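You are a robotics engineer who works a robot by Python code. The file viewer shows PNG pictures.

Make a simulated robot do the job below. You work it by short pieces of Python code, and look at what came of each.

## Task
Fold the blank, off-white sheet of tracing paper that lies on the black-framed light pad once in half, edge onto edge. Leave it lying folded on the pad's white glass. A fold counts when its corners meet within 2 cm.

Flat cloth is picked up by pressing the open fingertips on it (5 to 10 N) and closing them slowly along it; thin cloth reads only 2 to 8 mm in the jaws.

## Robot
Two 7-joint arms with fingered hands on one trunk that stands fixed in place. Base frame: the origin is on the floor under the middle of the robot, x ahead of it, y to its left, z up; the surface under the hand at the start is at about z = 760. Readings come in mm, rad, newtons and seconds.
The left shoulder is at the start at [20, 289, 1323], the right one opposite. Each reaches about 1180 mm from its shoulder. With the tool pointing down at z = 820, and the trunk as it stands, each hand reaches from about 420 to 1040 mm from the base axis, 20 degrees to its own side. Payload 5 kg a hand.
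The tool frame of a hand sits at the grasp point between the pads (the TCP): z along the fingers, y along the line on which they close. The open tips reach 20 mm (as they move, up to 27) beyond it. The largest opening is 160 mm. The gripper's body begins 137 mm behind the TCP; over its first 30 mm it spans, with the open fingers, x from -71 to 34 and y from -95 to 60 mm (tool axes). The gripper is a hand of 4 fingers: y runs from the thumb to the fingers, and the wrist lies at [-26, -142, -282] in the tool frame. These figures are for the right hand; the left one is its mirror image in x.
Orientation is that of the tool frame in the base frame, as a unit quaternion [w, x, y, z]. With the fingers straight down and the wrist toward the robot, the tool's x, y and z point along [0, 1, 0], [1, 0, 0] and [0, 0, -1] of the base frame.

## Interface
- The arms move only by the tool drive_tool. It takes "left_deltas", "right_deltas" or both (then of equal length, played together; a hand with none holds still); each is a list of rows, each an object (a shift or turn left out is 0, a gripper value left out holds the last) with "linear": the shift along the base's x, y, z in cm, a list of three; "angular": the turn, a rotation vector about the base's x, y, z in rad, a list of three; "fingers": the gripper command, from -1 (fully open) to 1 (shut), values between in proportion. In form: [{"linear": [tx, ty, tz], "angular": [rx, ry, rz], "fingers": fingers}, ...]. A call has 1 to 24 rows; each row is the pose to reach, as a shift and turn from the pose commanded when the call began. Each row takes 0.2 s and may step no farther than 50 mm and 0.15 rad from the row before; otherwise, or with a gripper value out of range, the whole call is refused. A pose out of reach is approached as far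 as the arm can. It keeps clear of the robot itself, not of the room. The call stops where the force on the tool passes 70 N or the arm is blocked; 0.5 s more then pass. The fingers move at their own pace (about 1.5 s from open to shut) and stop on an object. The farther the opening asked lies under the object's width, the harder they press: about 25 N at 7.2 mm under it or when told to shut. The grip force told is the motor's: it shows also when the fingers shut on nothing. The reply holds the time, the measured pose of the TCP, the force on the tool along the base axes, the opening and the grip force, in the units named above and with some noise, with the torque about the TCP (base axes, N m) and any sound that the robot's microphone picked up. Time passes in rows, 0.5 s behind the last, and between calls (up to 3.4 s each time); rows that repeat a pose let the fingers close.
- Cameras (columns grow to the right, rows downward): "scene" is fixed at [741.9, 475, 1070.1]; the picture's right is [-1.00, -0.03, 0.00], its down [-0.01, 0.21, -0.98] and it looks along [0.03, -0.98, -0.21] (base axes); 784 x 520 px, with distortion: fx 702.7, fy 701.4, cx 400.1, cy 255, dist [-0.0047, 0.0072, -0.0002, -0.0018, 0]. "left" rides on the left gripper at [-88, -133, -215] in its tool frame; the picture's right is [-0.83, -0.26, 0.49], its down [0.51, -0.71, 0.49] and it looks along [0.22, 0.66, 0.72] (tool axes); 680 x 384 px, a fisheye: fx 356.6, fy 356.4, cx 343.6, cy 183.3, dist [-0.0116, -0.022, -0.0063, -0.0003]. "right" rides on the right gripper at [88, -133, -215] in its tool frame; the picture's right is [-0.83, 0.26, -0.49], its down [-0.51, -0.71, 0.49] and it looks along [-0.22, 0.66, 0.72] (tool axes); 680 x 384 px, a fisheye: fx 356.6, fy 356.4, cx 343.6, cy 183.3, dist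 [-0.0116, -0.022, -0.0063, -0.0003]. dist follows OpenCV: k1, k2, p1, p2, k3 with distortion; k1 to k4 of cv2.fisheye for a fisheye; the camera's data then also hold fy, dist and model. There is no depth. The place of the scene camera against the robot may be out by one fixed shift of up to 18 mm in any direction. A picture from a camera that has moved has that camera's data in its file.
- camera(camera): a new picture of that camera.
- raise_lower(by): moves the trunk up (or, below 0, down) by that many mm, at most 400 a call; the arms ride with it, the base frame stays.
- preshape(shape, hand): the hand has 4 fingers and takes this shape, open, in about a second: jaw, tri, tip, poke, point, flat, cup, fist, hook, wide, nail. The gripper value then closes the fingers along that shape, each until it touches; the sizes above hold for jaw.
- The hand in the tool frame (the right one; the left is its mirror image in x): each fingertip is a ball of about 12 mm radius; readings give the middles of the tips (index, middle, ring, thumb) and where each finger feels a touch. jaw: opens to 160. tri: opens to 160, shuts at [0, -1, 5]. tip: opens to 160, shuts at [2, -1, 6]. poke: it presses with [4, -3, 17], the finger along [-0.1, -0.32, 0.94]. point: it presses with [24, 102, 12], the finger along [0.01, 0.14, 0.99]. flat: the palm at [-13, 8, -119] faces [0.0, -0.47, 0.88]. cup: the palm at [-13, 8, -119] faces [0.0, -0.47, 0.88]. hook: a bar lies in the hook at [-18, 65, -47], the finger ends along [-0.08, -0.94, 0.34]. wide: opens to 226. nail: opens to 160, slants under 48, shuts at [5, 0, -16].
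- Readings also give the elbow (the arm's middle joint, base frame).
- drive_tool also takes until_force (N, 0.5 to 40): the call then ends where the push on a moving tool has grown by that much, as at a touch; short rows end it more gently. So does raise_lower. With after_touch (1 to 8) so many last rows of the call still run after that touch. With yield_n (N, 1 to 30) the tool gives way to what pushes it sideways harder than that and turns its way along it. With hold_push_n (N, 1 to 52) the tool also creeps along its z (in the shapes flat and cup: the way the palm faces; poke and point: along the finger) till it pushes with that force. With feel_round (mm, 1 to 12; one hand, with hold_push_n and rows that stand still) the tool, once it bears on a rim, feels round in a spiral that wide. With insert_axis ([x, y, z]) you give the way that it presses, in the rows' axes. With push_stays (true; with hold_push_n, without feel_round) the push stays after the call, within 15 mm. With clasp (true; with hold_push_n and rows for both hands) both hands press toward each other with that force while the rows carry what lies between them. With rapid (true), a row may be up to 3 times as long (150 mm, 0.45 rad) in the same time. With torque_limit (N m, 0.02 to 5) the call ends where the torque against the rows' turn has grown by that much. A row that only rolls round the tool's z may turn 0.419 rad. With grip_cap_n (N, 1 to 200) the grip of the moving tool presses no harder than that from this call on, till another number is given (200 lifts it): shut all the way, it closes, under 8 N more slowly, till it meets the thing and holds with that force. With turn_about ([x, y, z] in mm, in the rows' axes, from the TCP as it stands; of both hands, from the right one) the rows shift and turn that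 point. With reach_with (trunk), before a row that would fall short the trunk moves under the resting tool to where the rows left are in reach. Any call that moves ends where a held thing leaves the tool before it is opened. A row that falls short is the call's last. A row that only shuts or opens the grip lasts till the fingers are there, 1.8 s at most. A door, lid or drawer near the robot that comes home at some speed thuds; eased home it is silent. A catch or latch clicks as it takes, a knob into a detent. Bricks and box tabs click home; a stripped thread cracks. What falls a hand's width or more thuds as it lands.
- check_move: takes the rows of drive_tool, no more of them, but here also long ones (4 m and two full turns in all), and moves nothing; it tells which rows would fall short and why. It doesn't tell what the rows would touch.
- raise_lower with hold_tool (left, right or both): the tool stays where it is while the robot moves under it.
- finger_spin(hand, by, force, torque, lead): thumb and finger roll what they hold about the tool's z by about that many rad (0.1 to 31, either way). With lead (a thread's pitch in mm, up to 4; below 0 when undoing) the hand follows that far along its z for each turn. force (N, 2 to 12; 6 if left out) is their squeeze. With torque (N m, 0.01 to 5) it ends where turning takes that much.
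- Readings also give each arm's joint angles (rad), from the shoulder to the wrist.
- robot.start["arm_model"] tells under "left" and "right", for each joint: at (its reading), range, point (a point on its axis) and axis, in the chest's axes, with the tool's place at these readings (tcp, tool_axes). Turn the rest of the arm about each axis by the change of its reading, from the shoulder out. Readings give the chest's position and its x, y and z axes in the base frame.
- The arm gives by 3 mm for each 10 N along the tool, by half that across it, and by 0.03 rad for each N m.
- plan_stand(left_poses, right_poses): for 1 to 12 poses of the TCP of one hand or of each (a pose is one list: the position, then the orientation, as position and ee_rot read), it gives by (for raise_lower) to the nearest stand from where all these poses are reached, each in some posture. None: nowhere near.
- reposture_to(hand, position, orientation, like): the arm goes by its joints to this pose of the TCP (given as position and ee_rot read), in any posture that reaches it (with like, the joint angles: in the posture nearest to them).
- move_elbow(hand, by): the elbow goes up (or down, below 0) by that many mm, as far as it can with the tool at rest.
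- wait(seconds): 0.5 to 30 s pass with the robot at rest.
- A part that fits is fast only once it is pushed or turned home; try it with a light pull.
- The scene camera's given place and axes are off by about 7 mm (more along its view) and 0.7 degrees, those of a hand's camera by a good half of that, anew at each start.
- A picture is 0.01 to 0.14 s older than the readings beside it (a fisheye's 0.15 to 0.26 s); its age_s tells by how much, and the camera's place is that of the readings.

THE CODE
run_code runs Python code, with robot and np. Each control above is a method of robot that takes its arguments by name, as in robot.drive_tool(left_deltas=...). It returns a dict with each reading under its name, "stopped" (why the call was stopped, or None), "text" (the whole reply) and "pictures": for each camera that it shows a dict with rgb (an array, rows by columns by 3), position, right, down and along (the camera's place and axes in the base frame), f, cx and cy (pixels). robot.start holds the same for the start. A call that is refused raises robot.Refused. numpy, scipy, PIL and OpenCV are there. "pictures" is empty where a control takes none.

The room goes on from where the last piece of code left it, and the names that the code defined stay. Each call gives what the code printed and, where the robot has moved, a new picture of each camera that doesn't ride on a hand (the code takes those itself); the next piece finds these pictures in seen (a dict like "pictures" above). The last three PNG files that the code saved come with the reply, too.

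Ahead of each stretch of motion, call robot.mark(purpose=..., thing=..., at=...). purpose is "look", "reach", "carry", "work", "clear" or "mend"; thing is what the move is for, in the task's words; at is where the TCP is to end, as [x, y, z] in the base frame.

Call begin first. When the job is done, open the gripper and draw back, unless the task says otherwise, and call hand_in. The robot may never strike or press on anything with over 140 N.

Request:
begin()

```text
The code runs in /workdir/runs/start0.
t: 0.0
left_position: [698.8, 42.4, 1023.5]
left_ee_rot: [0.004, 0.71, 0.704, 0.001]
left_wrist_force: [0.1, -0.1, 0.0]
left_ft_torque: [-0.01, -0.04, 0.0]
left_finger_gap: 159.9
left_gripper_force: 0.1
left_shape: jaw
left_fingertips: [[-11.2, 91.2, 5.3], [18.6, 91.6, 5.6], [47.6, 92.8, 0.0], [0.0, -93.0, 3.2]]
left_joint angles: [2.426, -0.042, 0.482, 1.936, 1.244, 0.482, -1.073]
left_elbow: [335.0, 256.3, 1641.6]
right_position: [590.0, -618.8, 964.4]
right_ee_rot: [0.003, 0.71, 0.704, 0.001]
right_wrist_force: [-0.3, -0.1, -0.4]
right_ft_torque: [-0.02, 0.0, -0.02]
right_finger_gap: 159.7
right_gripper_force: 0.0
right_shape: jaw
right_fingertips: [[11.7, 90.6, 4.6], [-19.5, 91.8, 6.7], [-47.8, 93.4, -0.5], [0.1, -93.1, 3.4]]
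right_joint angles: [2.522, 0.476, -0.574, 1.979, -1.262, 0.447, 0.63]
right_elbow: [268.2, -513.9, 1624.4]
trunk travel left (down, up): [-325.0, 365.0]
chest position: [34.5, -4.5, 1324.2]
chest axes: [[0.9997, 0.0001, -0.0264], [0.0, 1.0, 0.0033], [0.0264, -0.0033, 0.9996]]
at 0 s; pictures: scene
```

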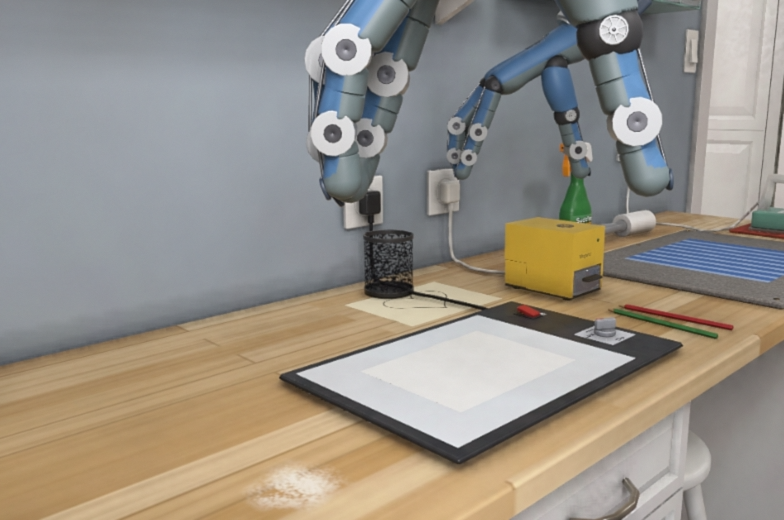

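```python
import numpy as np, cv2
from PIL import Image
print(robot.start.keys())
print(robot.start['arm_model'])
P={}
for c in ['scene','left','right']:
    r=robot.camera(camera=c)
    p=r['pictures'][c]; P[c]=p
    print(c,{k:v for k,v in p.items() if k!='rgb'})
    im=Image.fromarray(p['rgb'])
    im=im.resize((im.width*2,im.height*2),Image.LANCZOS); im.save(f'{c}0.png')
```

```text
dict_keys(['stopped', 'text', 't', 'left_position', 'left_ee_rot', 'left_wrist_force', 'left_ft_torque', 'left_finger_gap', 'left_gripper_force', 'left_shape', 'left_fingertips', 'left_joint angles', 'left_elbow', 'right_position', 'right_ee_rot', 'right_wrist_force', 'right_ft_torque', 'right_finger_gap', 'right_gripper_force', 'right_shape', 'right_fingertips', 'right_joint angles', 'right_elbow', 'trunk travel left (down, up)', 'chest position', 'chest axes', 'pictures', 'arm_model'])
{'left': {'at': [2.42671, -0.04154, 0.48136, 1.93574, 1.24442, 0.48223, -1.07425], 'range': [[-1.15192, 2.96706], [-0.40143, 2.56563], [-2.56563, 2.56563], [0.03491, 2.51327], [-2.86234, 2.86234], [-2.00713, 2.00713], [-3.00197, 3.00197]], 'point': [[-14.8, 212.6, -2.7], [-14.8, 293.4, -3.0], [70.3, 288.2, 100.5], [292.3, 259.9, 322.1], [374.2, 197.4, 232.4], [486.8, 79.5, 3.9], [522.4, 78.7, -38.0]], 'axis': [[-0.0001, -1.0, 0.0033], [-0.7722, 0.0022, 0.6354], [-0.6348, 0.0391, -0.7717], [0.3811, 0.8847, -0.2687], [-0.4013, 0.42, 0.814], [0.6667, -0.4754, 0.574], [-0.6467, 0.0137, 0.7626]], 'slides': [False, False, False, False, False, False, False], 'tcp': [645.0, 48.7, -269.0], 'tool_axes': [[0.008, 0.9999, -0.0112], [0.9983, -0.0074, 0.0576], [0.0575, -0.0116, -0.9983]]}, 'right': {'at': [2.52287, 0.4756, -0.57509, 1.97885, -1.26205, 0.44698, 0.63041], 'range': [[-1.15192, 2.96706], [-0.40143, 2.56563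], [-2.56563, 2.56563], [0.03491, 2.51327], [-2.86234, 2.86234], [-2.00713, 2.00713], [-3.00197, 3.00197]], 'point': [[-14.9, -203.9, -1.4], [-14.9, -284.7, -1.1], [51.7, -345.8, 98.0], [226.4, -505.2, 306.1], [291.3, -561.4, 199.9], [379.6, -635.8, -56.0], [415.1, -636.5, -97.9]], 'axis': [[-0.0001, -1.0, 0.0033], [0.8296, -0.0019, -0.5584], [0.4963, -0.4555, 0.739], [0.6658, 0.746, 0.0126], [0.3143, -0.2651, -0.9115], [0.4424, -0.8087, 0.3878], [0.6465, -0.0121, -0.7629]], 'slides': [False, False, False, False, False, False, False], 'tcp': [538.1, -613.1, -329.5], 'tool_axes': [[0.0091, 0.9999, -0.0082], [0.9983, -0.0086, 0.0572], [0.0572, -0.0087, -0.9983]]}}
scene {'position': array([ 741.9,  475. , 1070.1]), 'right': array([-0.9997, -0.0263,  0.    ]), 'down': array([-0.0056,  0.2108, -0.9775]), 'along': array([ 0.0258, -0.9772, -0.2109]), 'f': 702.7, 'cx': 400.1, 'cy': 255.0, 'fy': 701.4, 'dist': array([-0.0047,  0.0072, -0.0002, -0.0018,  0.    ]), 'model': 'radial', 'age_s': 0.107}
left {'position': array([ 564.7,  -44.5, 1237.7]), 'right': array([-0.2623, -0.8358, -0.4822]), 'down': array([-0.7038,  0.5076, -0.497 ]), 'along': array([ 0.6603,  0.209 , -0.7214]), 'f': 356.6, 'cx': 343.6, 'cy': 183.3, 'fy': 356.4, 'dist': array([-0.0116, -0.022 , -0.0063, -0.0003]), 'model': 'fisheye', 'age_s': 0.211}
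right {'position': array([ 456.6, -529.1, 1176.9]), 'right': array([ 0.2487, -0.835 ,  0.4908]), 'down': array([-0.7115, -0.5013, -0.4924]), 'along': array([ 0.6572, -0.2267, -0.7189]), 'f': 356.6, 'cx': 343.6, 'cy': 183.3, 'fy': 356.4, 'dist': array([-0.0116, -0.022 , -0.0063, -0.0003]), 'model': 'fisheye', 'age_s': 0.239}
at 0 s; pictures: scene0.png, left0.png, right0.png
```

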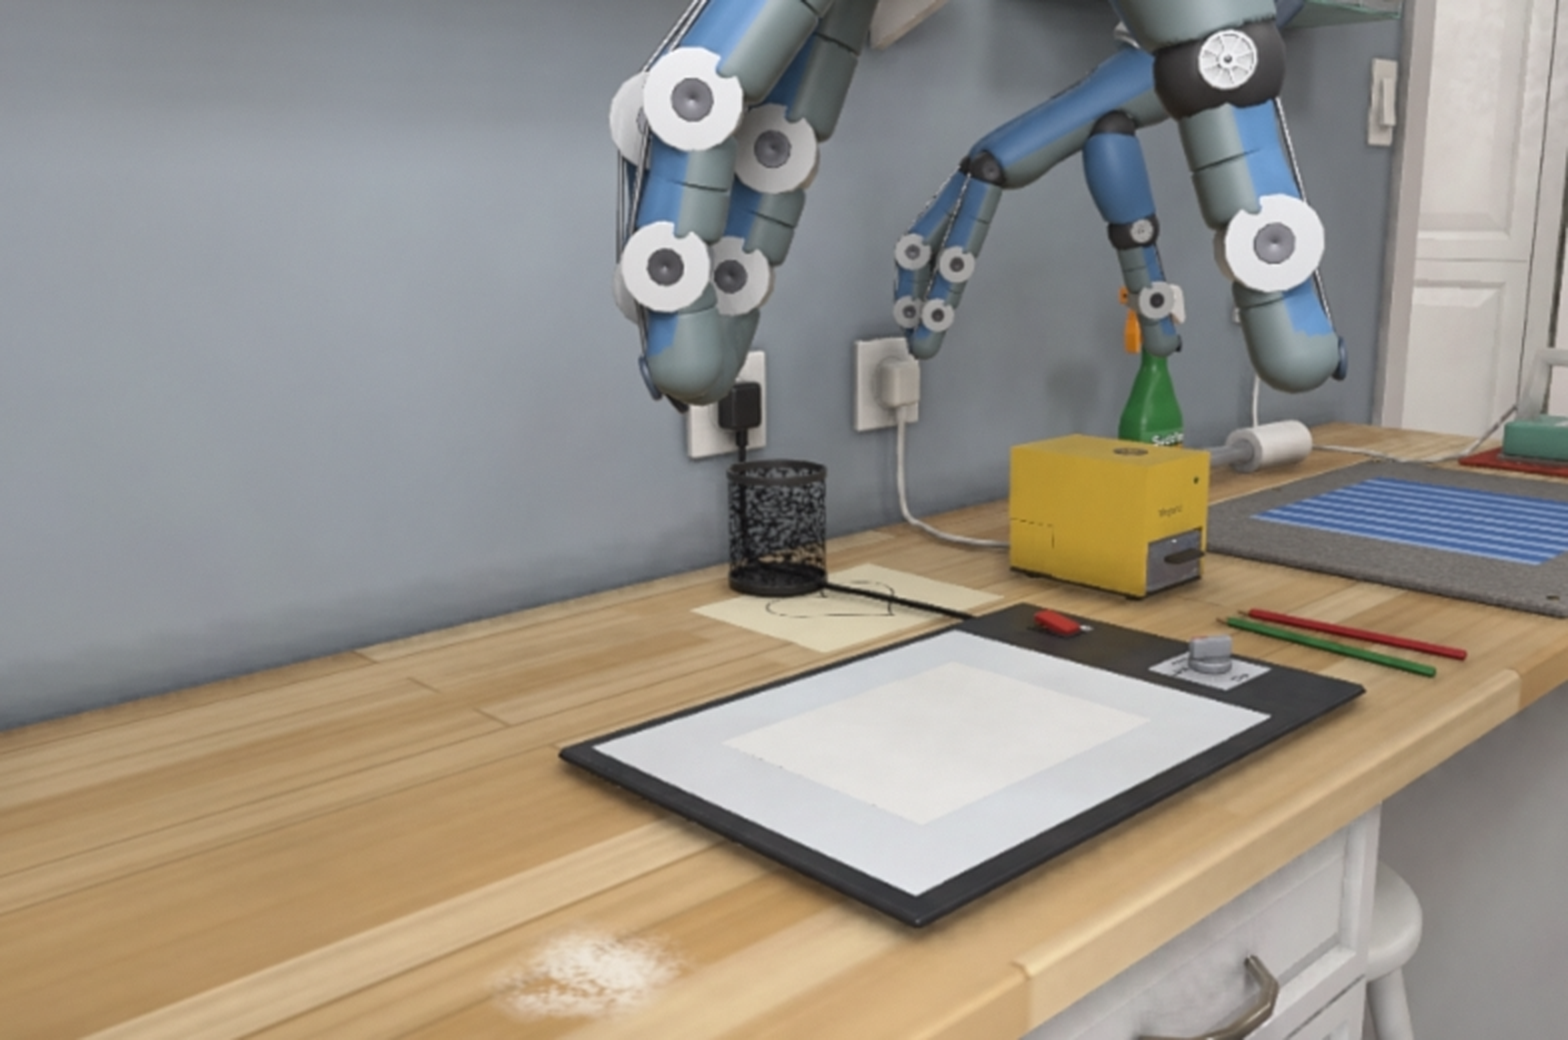

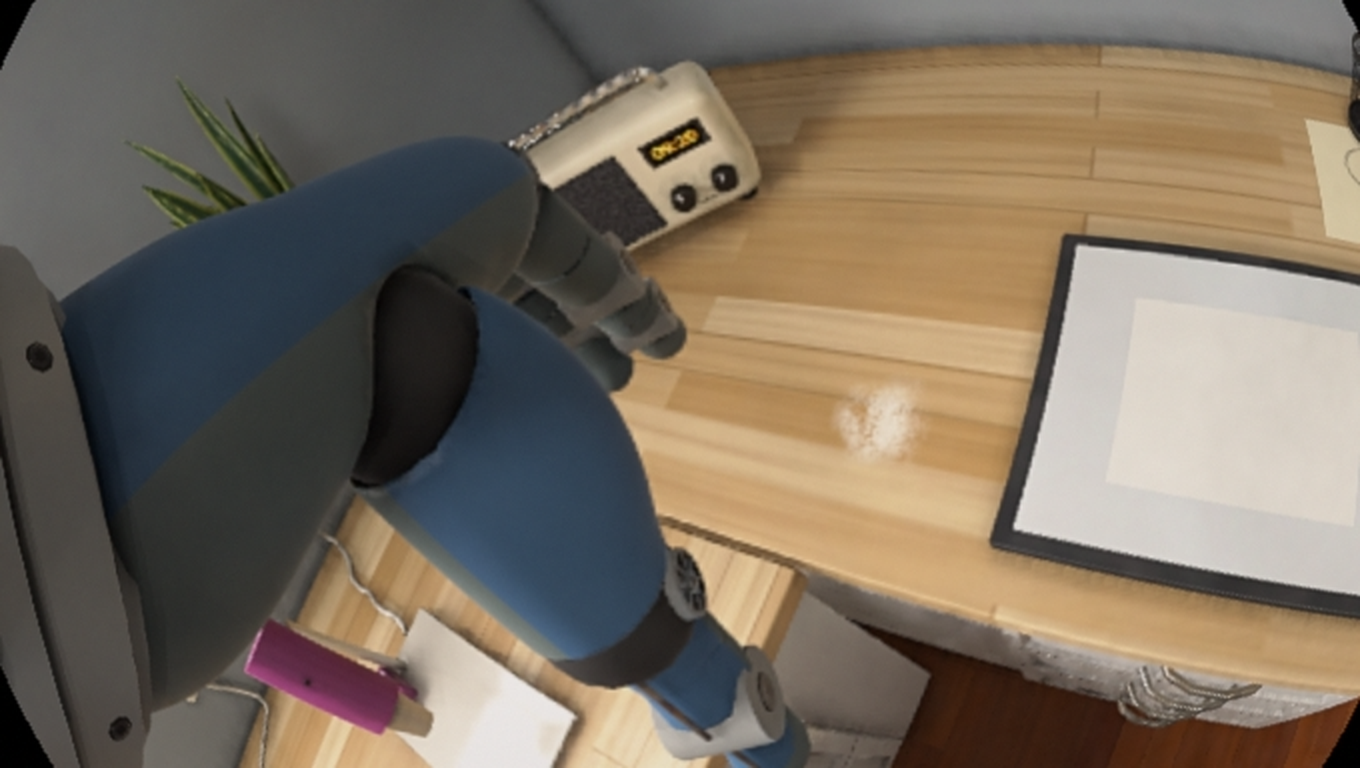

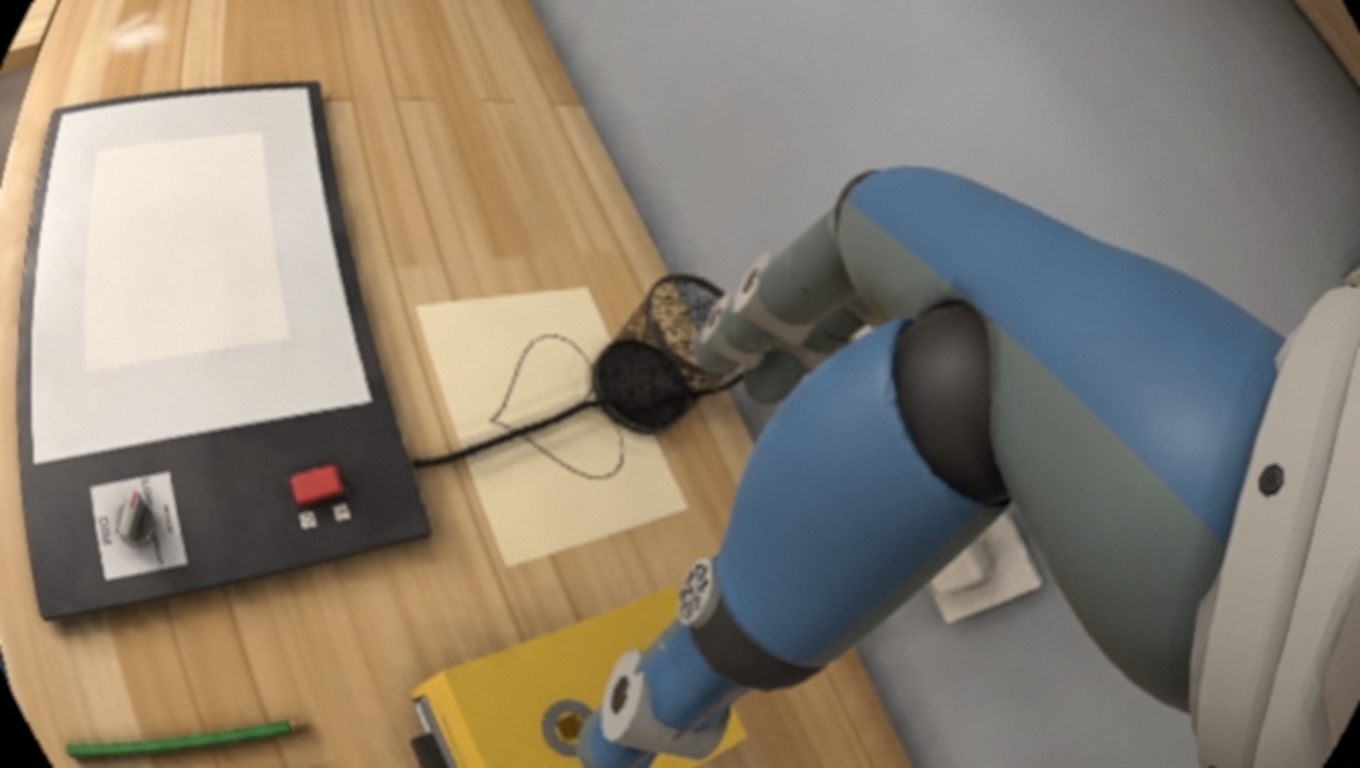

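```python
def ray(p,u,v):
    K=np.array([[p['f'],0,p['cx']],[0,p['fy'],p['cy']],[0,0,1.]])
    pt=np.array([[[u,v]]],float)
    if p['model']=='fisheye':
        n=cv2.fisheye.undistortPoints(pt,K,np.array(p['dist'],float))[0,0]
    else:
        n=cv2.undistortPoints(pt,K,np.array(p['dist'],float))[0,0]
    d=n[0]*p['right']+n[1]*p['down']+p['along']
    return np.array(p['position'],float),d/np.linalg.norm(d)
def onz(p,u,v,z):
    o,d=ray(p,u,v); return o+d*(z-o[2])/d[2]
def proj(p,X):
    K=np.array([[p['f'],0,p['cx']],[0,p['fy'],p['cy']],[0,0,1.]])
    X=np.atleast_2d(np.array(X,float))-p['position']
    c=np.stack([X@p['right'],X@p['down'],X@p['along']],1)
    if p['model']=='fisheye':
        r=np.hypot(c[:,0],c[:,1]); th=np.arctan2(r,c[:,2]); k=p['dist']
        td=th*(1+k[0]*th**2+k[1]*th**4+k[2]*th**6+k[3]*th**8)
        s=td/np.maximum(r,1e-9)
        return np.stack([p['f']*c[:,0]*s+p['cx'],p['fy']*c[:,1]*s+p['cy']],1)
    return cv2.projectPoints(c.reshape(-1,1,3),np.zeros(3),np.zeros(3),K,np.array(p['dist'],float))[0].reshape(-1,2)
def tri(rays):
    A=np.zeros((3,3));b=np.zeros(3)
    for o,d in rays:
        M=np.eye(3)-np.outer(d,d);A+=M;b+=M@o
    X=np.linalg.solve(A,b)
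    return X,[round(float(np.linalg.norm(np.cross(X-o,d))),1) for o,d in rays]
def crop(p,box,s,name,stretch=None):
    a=p['rgb'] if isinstance(p,dict) else p
    im=Image.fromarray(a).crop(box); im=im.resize((im.width*s,im.height*s),Image.BICUBIC)
    if stretch:
        b=np.array(im).astype(float); b=np.clip((b-stretch[0])/(stretch[1]-stretch[0])*255,0,255); im=Image.fromarray(b.astype(np.uint8))
    im.save(name)
crop(P['scene'],(270,290,690,470),4,'a.png',(120,240))
crop(P['left'],(480,100,680,320),5,'b.png',(120,240))
crop(P['right'],(0,30,230,320),4,'c.png',(120,240))
```

```text
at 0 s; pictures: a.png, b.png, c.png
```

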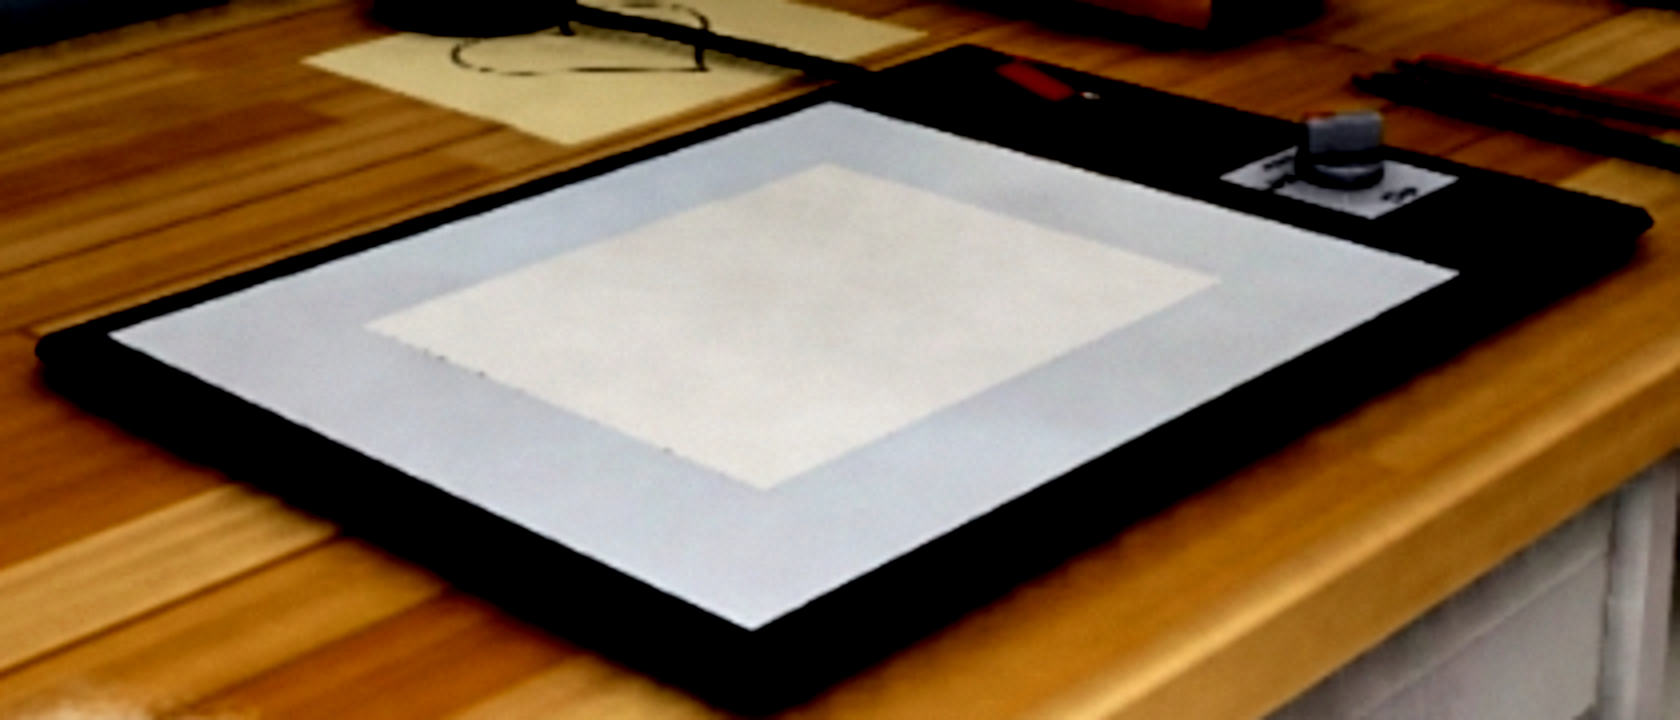

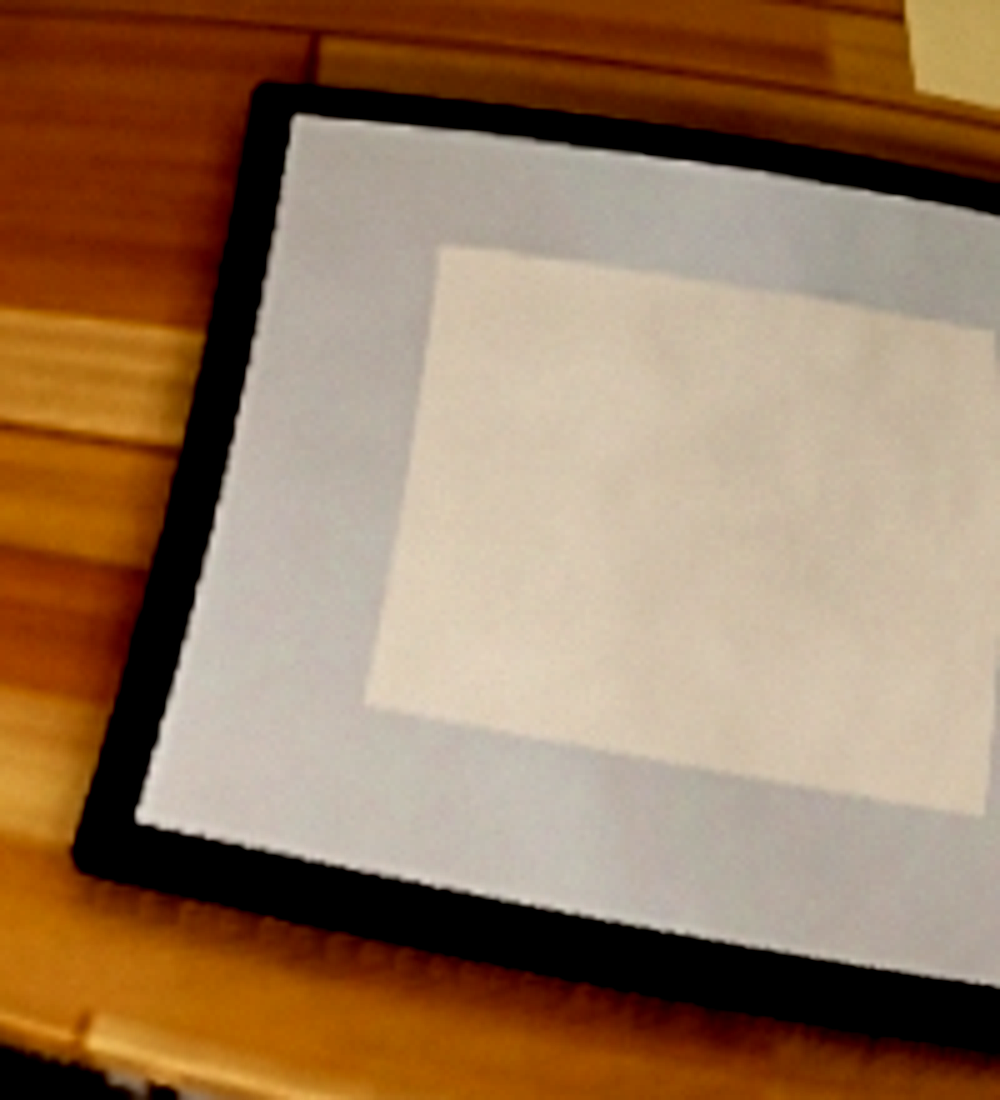

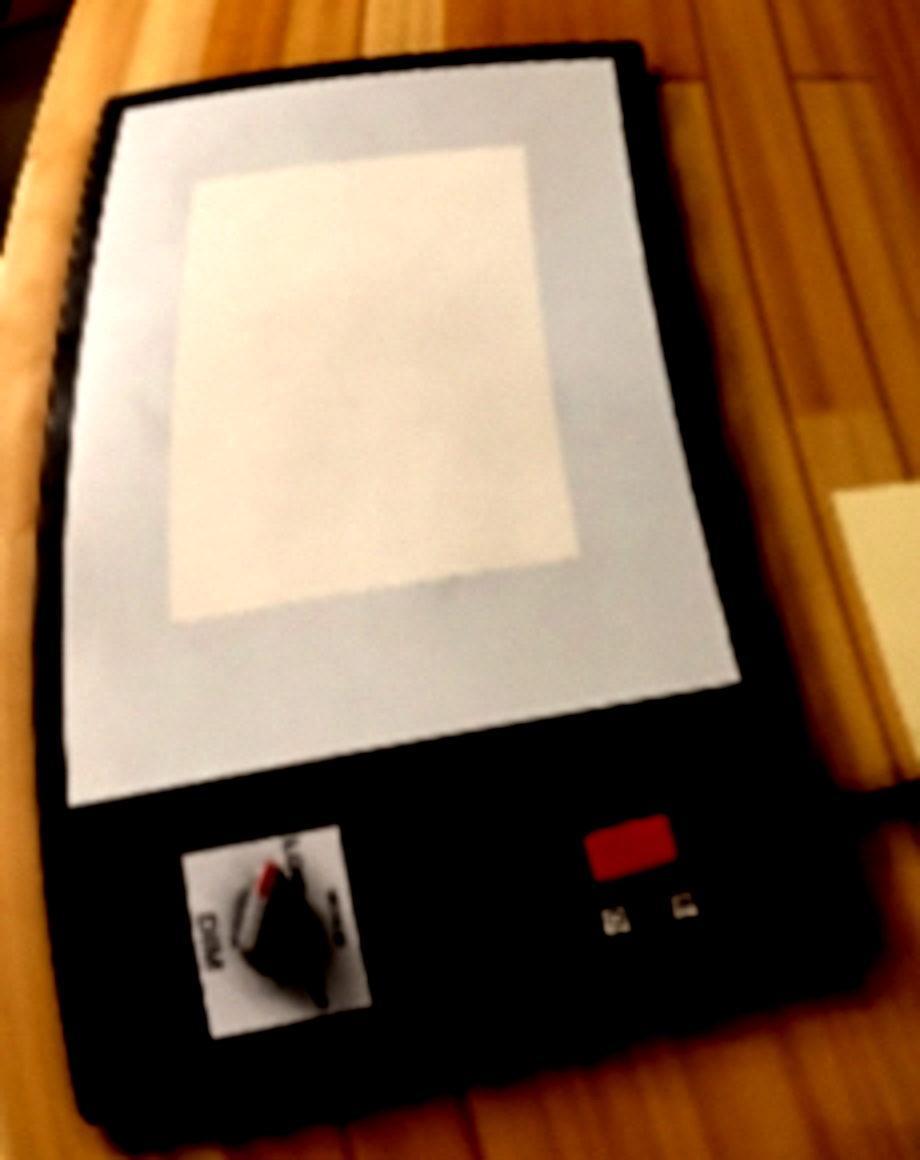

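```python
def cp(box,s,x,y): return (box[0]+(x+.5)/s-.5, box[1]+(y+.5)/s-.5)
S=lambda x,y:cp((270,290),4,x,y); L=lambda x,y:cp((480,100),5,x,y); R=lambda x,y:cp((0,30),4,x,y)
obs={
'sFL':dict(scene=S(362,326),left=L(440,245),right=R(526,146)),
'sNL':dict(scene=S(766,491),left=L(364,705),right=R(194,181)),
'sNR':dict(scene=S(1222,281),left=L(985,816),right=R(170,624)),
'sFR':dict(scene=S(825,163),left=L(995,332),right=R(579,555)),
'gFL':dict(scene=S(106,334),left=L(293,114),right=R(614,58)),
'gNL':dict(scene=S(752,632),left=L(135,822),right=R(123,110)),
'gNR':dict(scene=S(1463,272),right=R(69,807)),
'gFR':dict(scene=S(830,100),right=R(741,682)),
}
for k,o in obs.items():
    X,e=tri([ray(P[c],*uv) for c,uv in o.items()])
    print(k,X.round(1),e)
    if 'left' in o:
        X,e=tri([ray(P[c],*o[c]) for c in ['left','right']]); print('   hands',X.round(1),e)
    for c,uv in o.items(): print('      ',c,onz(P[c],*uv,772).round(1))
```

```text
sFL [ 809.  -260.7  774.9] [4.6, 6.3, 4.6]
   hands [ 816.3 -259.4  765. ] [1.8, 1.8]
       scene [ 807.2 -277.4  772. ]
       left [ 814.5 -257.1  772. ]
       right [ 808.  -264.2  772. ]
sNL [ 704.1 -155.6  775.7] [5.4, 5.8, 4.8]
   hands [ 710.  -152.9  766. ] [0.4, 0.4]
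       scene [ 698.7 -170.7  772. ]
       left [ 708.5 -151.7  772. ]
       right [ 705.9 -158.5  772. ]
sNR [ 564.7 -295.   778.1] [5.3, 4.4, 4.1]
   hands [ 567.7 -294.7  771. ] [0.8, 0.8]
       scene [ 554.6 -319.5  772. ]
       left [ 566.9 -293.9  772. ]
       right [ 568.2 -295.4  772. ]
sFR [ 669.1 -398.5  779.1] [3.7, 4.6, 2.6]
   hands [ 672.6 -399.1  772.3] [0.9, 0.9]
       scene [ 663.9 -428.1  772. ]
       left [ 673.6 -399.8  772. ]
       right [ 671.8 -398.8  772. ]
gFL [ 878.5 -253.1  774.7] [4.3, 6.2, 5.2]
   hands [ 886.6 -251.6  764.8] [2.5, 2.5]
       scene [ 879.  -269.5  772. ]
       left [ 884.5 -249.7  772. ]
       right [ 875.6 -256.9  772. ]
gNL [711.1 -85.9 774.8] [5.3, 6.0, 5.3]
   hands [717.5 -81.6 763.9] [0.5, 0.5]
       scene [706.  -97.8 772. ]
       left [715.4 -81.1 772. ]
       right [711.8 -90.5 772. ]
gNR [ 493.3 -305.8  780.8] [5.1, 5.1]
       scene [ 480.5 -328.8  772. ]
       right [ 499.1 -302.5  772. ]
gFR [ 659.2 -469.3  781.5] [0.1, 0.1]
       scene [ 656.4 -500.4  772. ]
       right [ 664.1 -467.9  772. ]
at 0 s; pictures: none, as the robot has not moved
```

```python
from scipy.spatial.transform import Rotation as Rot, Slerp
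def q2R(q): return Rot.from_quat([q[1],q[2],q[3],q[0]])
def R2q(r):
    x,y,z,w=r.as_quat(); return [w,x,y,z]
U=np.array([-1,-1,0])/np.sqrt(2); V=np.array([1,-1,0])/np.sqrt(2); Z=np.array([0,0,1.])
C0=np.array([690.5,-277,0])
def W(u,v,z): return C0+u*U+v*V+z*Z
def uvz(X):
    X=np.array(X,float); return np.array([(X-C0)@U,(X-C0)@V,X[...,2]]).T.round(1)
R0=Rot.from_matrix(np.stack([-V,-U,-Z],1))
print(R0.as_matrix().round(3), np.linalg.det(R0.as_matrix()))
def Rt(deg): # fingers tilt toward -U
    r=Rot.from_rotvec(V*np.radians(deg))*R0
    return r
print('tilt 30 z axis',Rt(30).as_matrix()[:,2], Rt(30).as_matrix()[:,2]@U)
cmd={h:[np.array(robot.start[h+'_position'],float),q2R(robot.start[h+'_ee_rot'])] for h in ['left','right']}
def g2f(g): return float(np.clip(1-2*g/160,-1,1))
def rows(h,poses):
    p0,r0=cmd[h]; out=[]
    for p,r,f in poses:
        d={'linear':[float(x) for x in (np.array(p)-p0)/10],'angular':[float(x) for x in (r*r0.inv()).as_rotvec()]}
        if f is not None: d['fingers']=float(f)
        out.append(d)
    return out
def ease(n): 
    t=np.arange(1,n+1)/n; return 0.5*t+0.5*(t*t*(3-2*t))
def line(h,p1,r1,n,f0=None,f1=None):
    p0,r0=cmd[h]; rv=(r1*r0.inv()).as_rotvec()
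    return [(p0+(np.array(p1)-p0)*s,Rot.from_rotvec(rv*s)*r0,None if f1 is None else f0+(f1-f0)*s) for s in ease(n)]
for sgn in [1]:
    ps=[list(W(-75,0,785))+R2q(R0), list(W(0,0,870))+R2q(Rt(15)), list(W(80,0,790))+R2q(Rt(40)), list(W(80,0,790))+R2q(Rt(-40))]
    print(robot.plan_stand(right_poses=ps[:3])['text'])
print(robot.check_move(right_deltas=rows('right',[(W(-75,0,830),R0,None),(W(-75,0,785),R0,None),(W(0,0,870),Rt(15),None),(W(80,0,790),Rt(40),None)]))['text'])
for nm,uv in dict(knob=(68,262),sw=(158,243),box1=(210,348),cup=(325,187)).items():
    print(nm,uvz(onz(P['right'],*uv,770)))
for nm,o in dict(knobtop=dict(scene=(605,320),right=(66,258)),boxcorner=dict(scene=(570,228),right=(221,338)),boxhole=dict(scene=(565,225.5),right=(284,364))).items():
    X,e=tri([ray(P[c],*uv) for c,uv in o.items()]); print(nm,X.round(),uvz(X),e)
```

```text
[[-0.707  0.707  0.   ]
 [ 0.707  0.707 -0.   ]
 [-0.     0.    -1.   ]] 0.9999999999999999
tilt 30 z axis [ 0.35355339  0.35355339 -0.8660254 ] -0.4999999999999999
by: 0.0
every row is in reach
right fingertips at the last pose, as now bent (base frame): [[676.0, -274.0, 845.0], [698.0, -294.0, 845.0], [717.0, -317.0, 850.0], [583.0, -382.0, 728.0]]
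knob [201.3 -49.  770. ]
sw [200.8  68.5 770. ]
box1 [334.2  86.8 770. ]
cup [171.5 329.6 770. ]
knobtop [ 507. -390.  800.] [209.4 -49.7 800.4] [4.3, 4.3]
boxcorner [ 513. -567.  887.] [330.9  79.4 887.5] [2.2, 2.2]
boxhole [ 512. -625.  882.] [372.1 119.4 882.4] [1.4, 1.4]
at 0 s; pictures: scene
```

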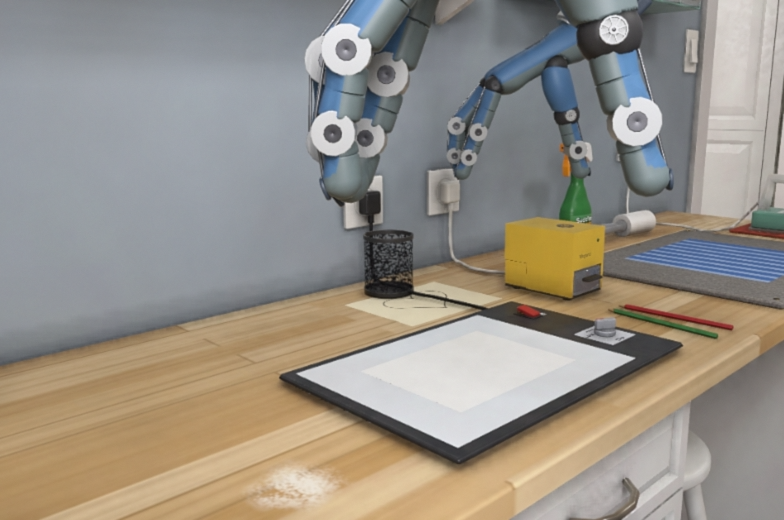

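```python
def go(h,poses,**kw):
    r=robot.drive_tool(**{h+'_deltas':rows(h,poses)},**kw)
    if r['stopped'] or kw.get('hold_push_n') or kw.get('until_force'):
        cmd[h]=[np.array(r[h+'_position'],float),q2R(r[h+'_ee_rot'])]
    else:
        cmd[h]=[np.array(poses[-1][0],float),poses[-1][1]]
    show(r,h); return r
def show(r,h):
    p=np.array(r[h+'_position']); Rm=q2R(r[h+'_ee_rot'])
    print('t',r['t'],'stopped',r['stopped'],'uvz',uvz(p),'F',r[h+'_wrist_force'],'T',r[h+'_ft_torque'],'gap',r[h+'_finger_gap'],'grip',r[h+'_gripper_force'])
    print(' tips tool',r[h+'_fingertips']); print(' tips uvz',uvz(p+Rm.apply(np.array(r[h+'_fingertips']))).tolist())
    for l in r['text'].split('\n'):
        if any(k in l for k in ['touch','sound','mean','short','push','note']): print('  |',l)
def snap(cams=('scene','left','right')):
    return {c:robot.camera(camera=c)['pictures'][c] for c in cams}
def save2(p,name,s=2):
    im=Image.fromarray(p['rgb']); im.resize((im.width*s,im.height*s),Image.LANCZOS).save(name)
tgt=W(-73.5,-2,825)
robot.mark(purpose='reach',thing='sheet of tracing paper',at=[float(x) for x in W(-73.5,-2,790)])
ps=line('right',tgt,R0,16,-1,g2f(42))
p0=cmd['right'][0]
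# keep the height over the sharpener first, come down late
ps=[(np.array([p[0],p[1],p0[2]+(tgt[2]-p0[2])*s**2]),r,f) for (p,r,f),s in zip(ps,ease(16))]
r=go('right',ps)
print(r['text'])
P1=snap()
save2(P1['right'],'right1.png'); save2(P1['left'],'left1.png')
```

```text
t 3.9 stopped None uvz [-71.6  -2.8 825.4] F [-0.6, -0.2, 0.5] T [0.0, -0.01, -0.03] gap 41.8 grip 0.0
 tips tool [[10.0, 31.4, 6.0], [-19.0, 33.2, 5.8], [-48.0, 34.1, -0.3], [0.4, -31.1, 3.8]]
 tips uvz [[-102.9, -12.9, 819.3], [-104.8, 16.1, 819.4], [-105.7, 45.1, 825.4], [-40.4, -3.2, 821.7]]
t: 3.9
left_position: [698.8, 42.1, 1023.6]
left_ee_rot: [0.004, 0.711, 0.704, 0.0]
left_wrist_force: [0.5, 0.2, 0.5]
left_ft_torque: [0.0, -0.04, 0.02]
left_finger_gap: 159.9
left_gripper_force: 0.0
left_shape: jaw
left_fingertips: [[-11.2, 91.2, 5.3], [18.6, 91.6, 5.6], [47.6, 92.8, 0.0], [0.0, -93.0, 3.2]]
left_joint angles: [2.426, -0.04, 0.489, 1.937, 1.243, 0.49, -1.075]
left_elbow: [333.1, 253.9, 1640.4]
right_position: [739.1, -224.4, 825.4]
right_ee_rot: [-0.002, 0.382, 0.924, -0.001]
right_wrist_force: [-0.6, -0.2, 0.5]
right_ft_torque: [0.0, -0.01, -0.03]
right_finger_gap: 41.8
right_gripper_force: 0.0
right_shape: jaw
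right_fingertips: [[10.0, 31.4, 6.0], [-19.0, 33.2, 5.8], [-48.0, 34.1, -0.3], [0.4, -31.1, 3.8]]
right_joint angles: [2.03, 0.117, 0.002, 1.625, -1.463, 0.442, 0.646]
right_elbow: [436.6, -342.6, 1488.9]
right joints allow a turn about the tool's z of: [1.047, -1.396]
trunk travel left (down, up): [-325.0, 365.0]
chest position: [35.3, -1.3, 1325.3]
chest axes: [[0.9996, 0.0, -0.0276], [0.0, 1.0, 0.0011], [0.0276, -0.0012, 0.9996]]
at 4 s; pictures: scene, right1.png, left1.png
```

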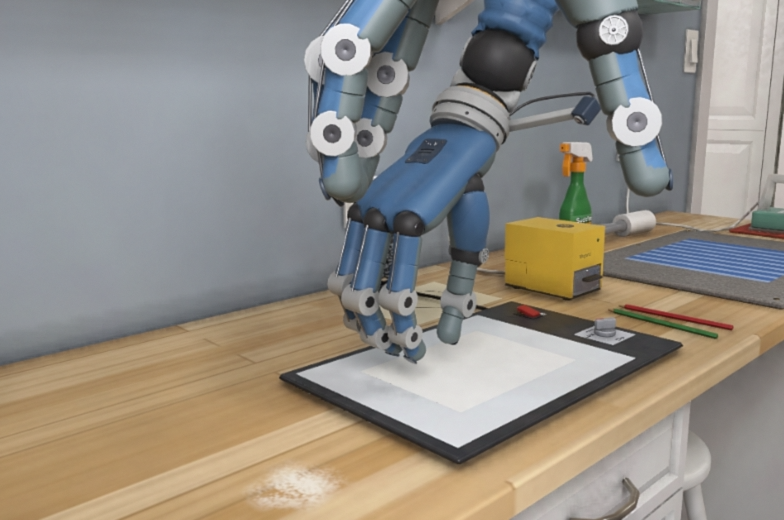

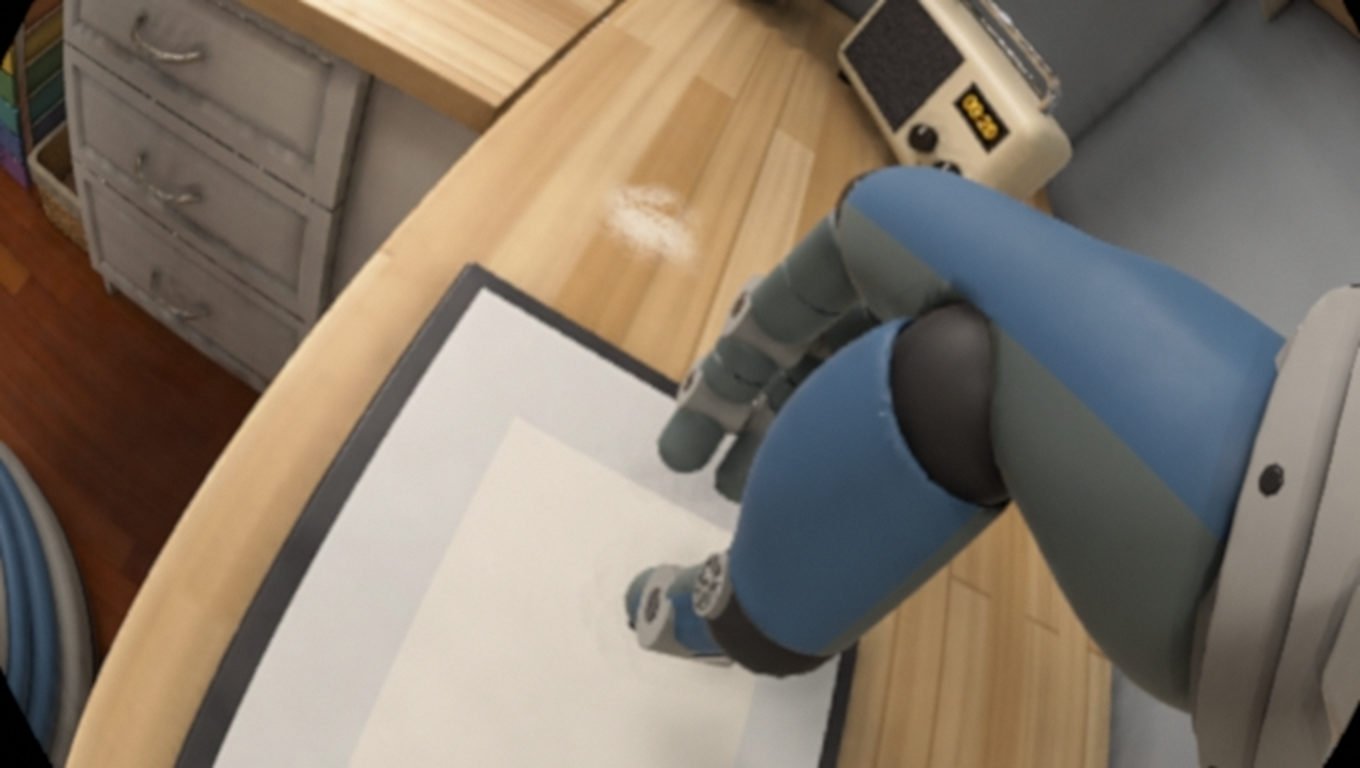

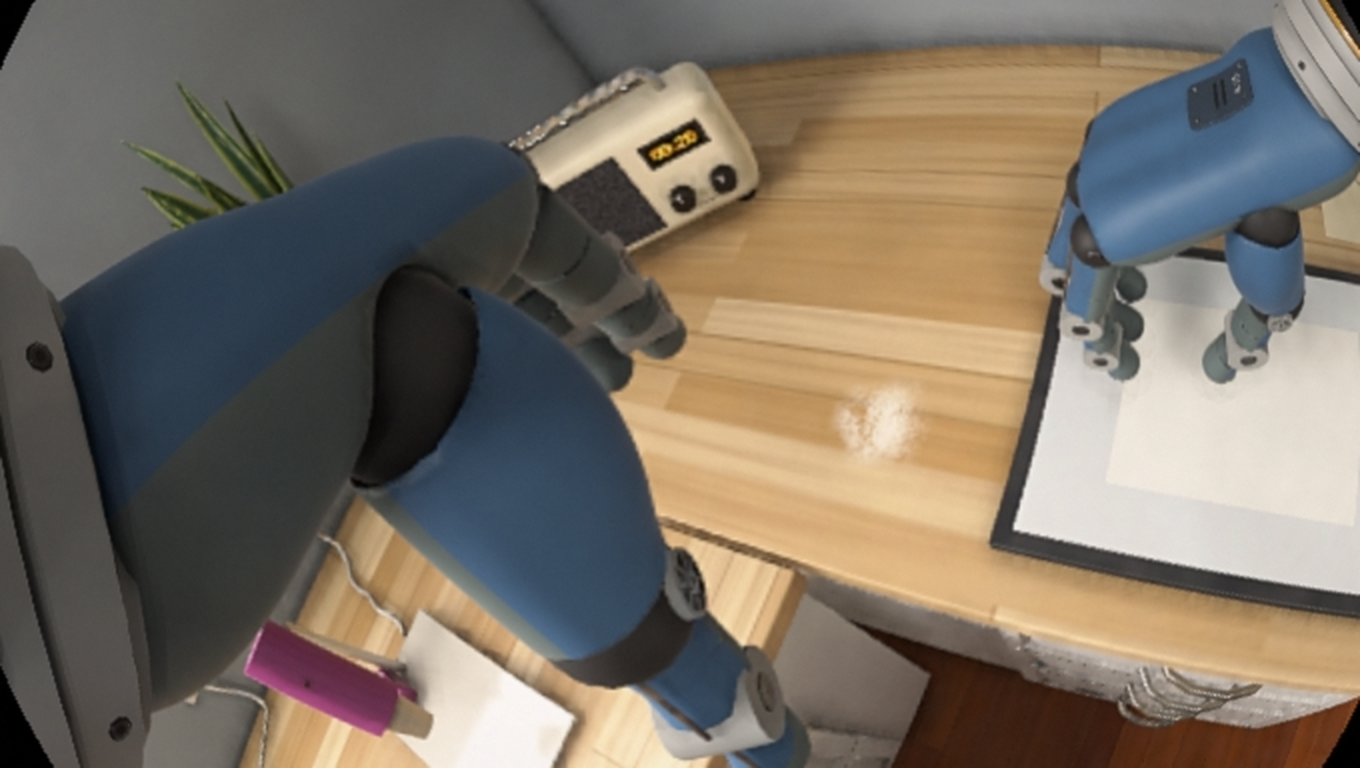

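```python
from PIL import ImageDraw
def tips(r,h='right'):
    return np.array(r[h+'_position'])+q2R(r[h+'_ee_rot']).apply(np.array(r[h+'_fingertips']))
def crop2(p,box,s,name,pts=None,rad=None,stretch=None):
    im=Image.fromarray(p['rgb']).crop(box); im=im.resize((im.width*s,im.height*s),Image.BICUBIC)
    if stretch:
        b=np.array(im).astype(float); b=np.clip((b-stretch[0])/(stretch[1]-stretch[0])*255,0,255); im=Image.fromarray(b.astype(np.uint8))
    d=ImageDraw.Draw(im)
    if pts is not None:
        for X in pts:
            u,v=proj(p,X)[0]; x=(u-box[0]+.5)*s-.5; y=(v-box[1]+.5)*s-.5
            d.line([x-4,y,x+4,y],fill='red'); d.line([x,y-4,x,y+4],fill='red')
            if rad:
                rr=rad*p['f']/np.linalg.norm(X-p['position'])*s; d.ellipse([x-rr,y-rr,x+rr,y+rr],outline='red')
    im.save(name)
r1=r; T=tips(r1)
crop2(P1['scene'],(330,270,530,420),6,'a.png',T,12)
crop2(P1['left'],(500,110,680,280),6,'b.png',T,12)
crop2(P1['right'],(160,120,440,384),4,'c.png',T,12,stretch=(40,230))
```

```text
at 4 s; pictures: a.png, b.png, c.png
```

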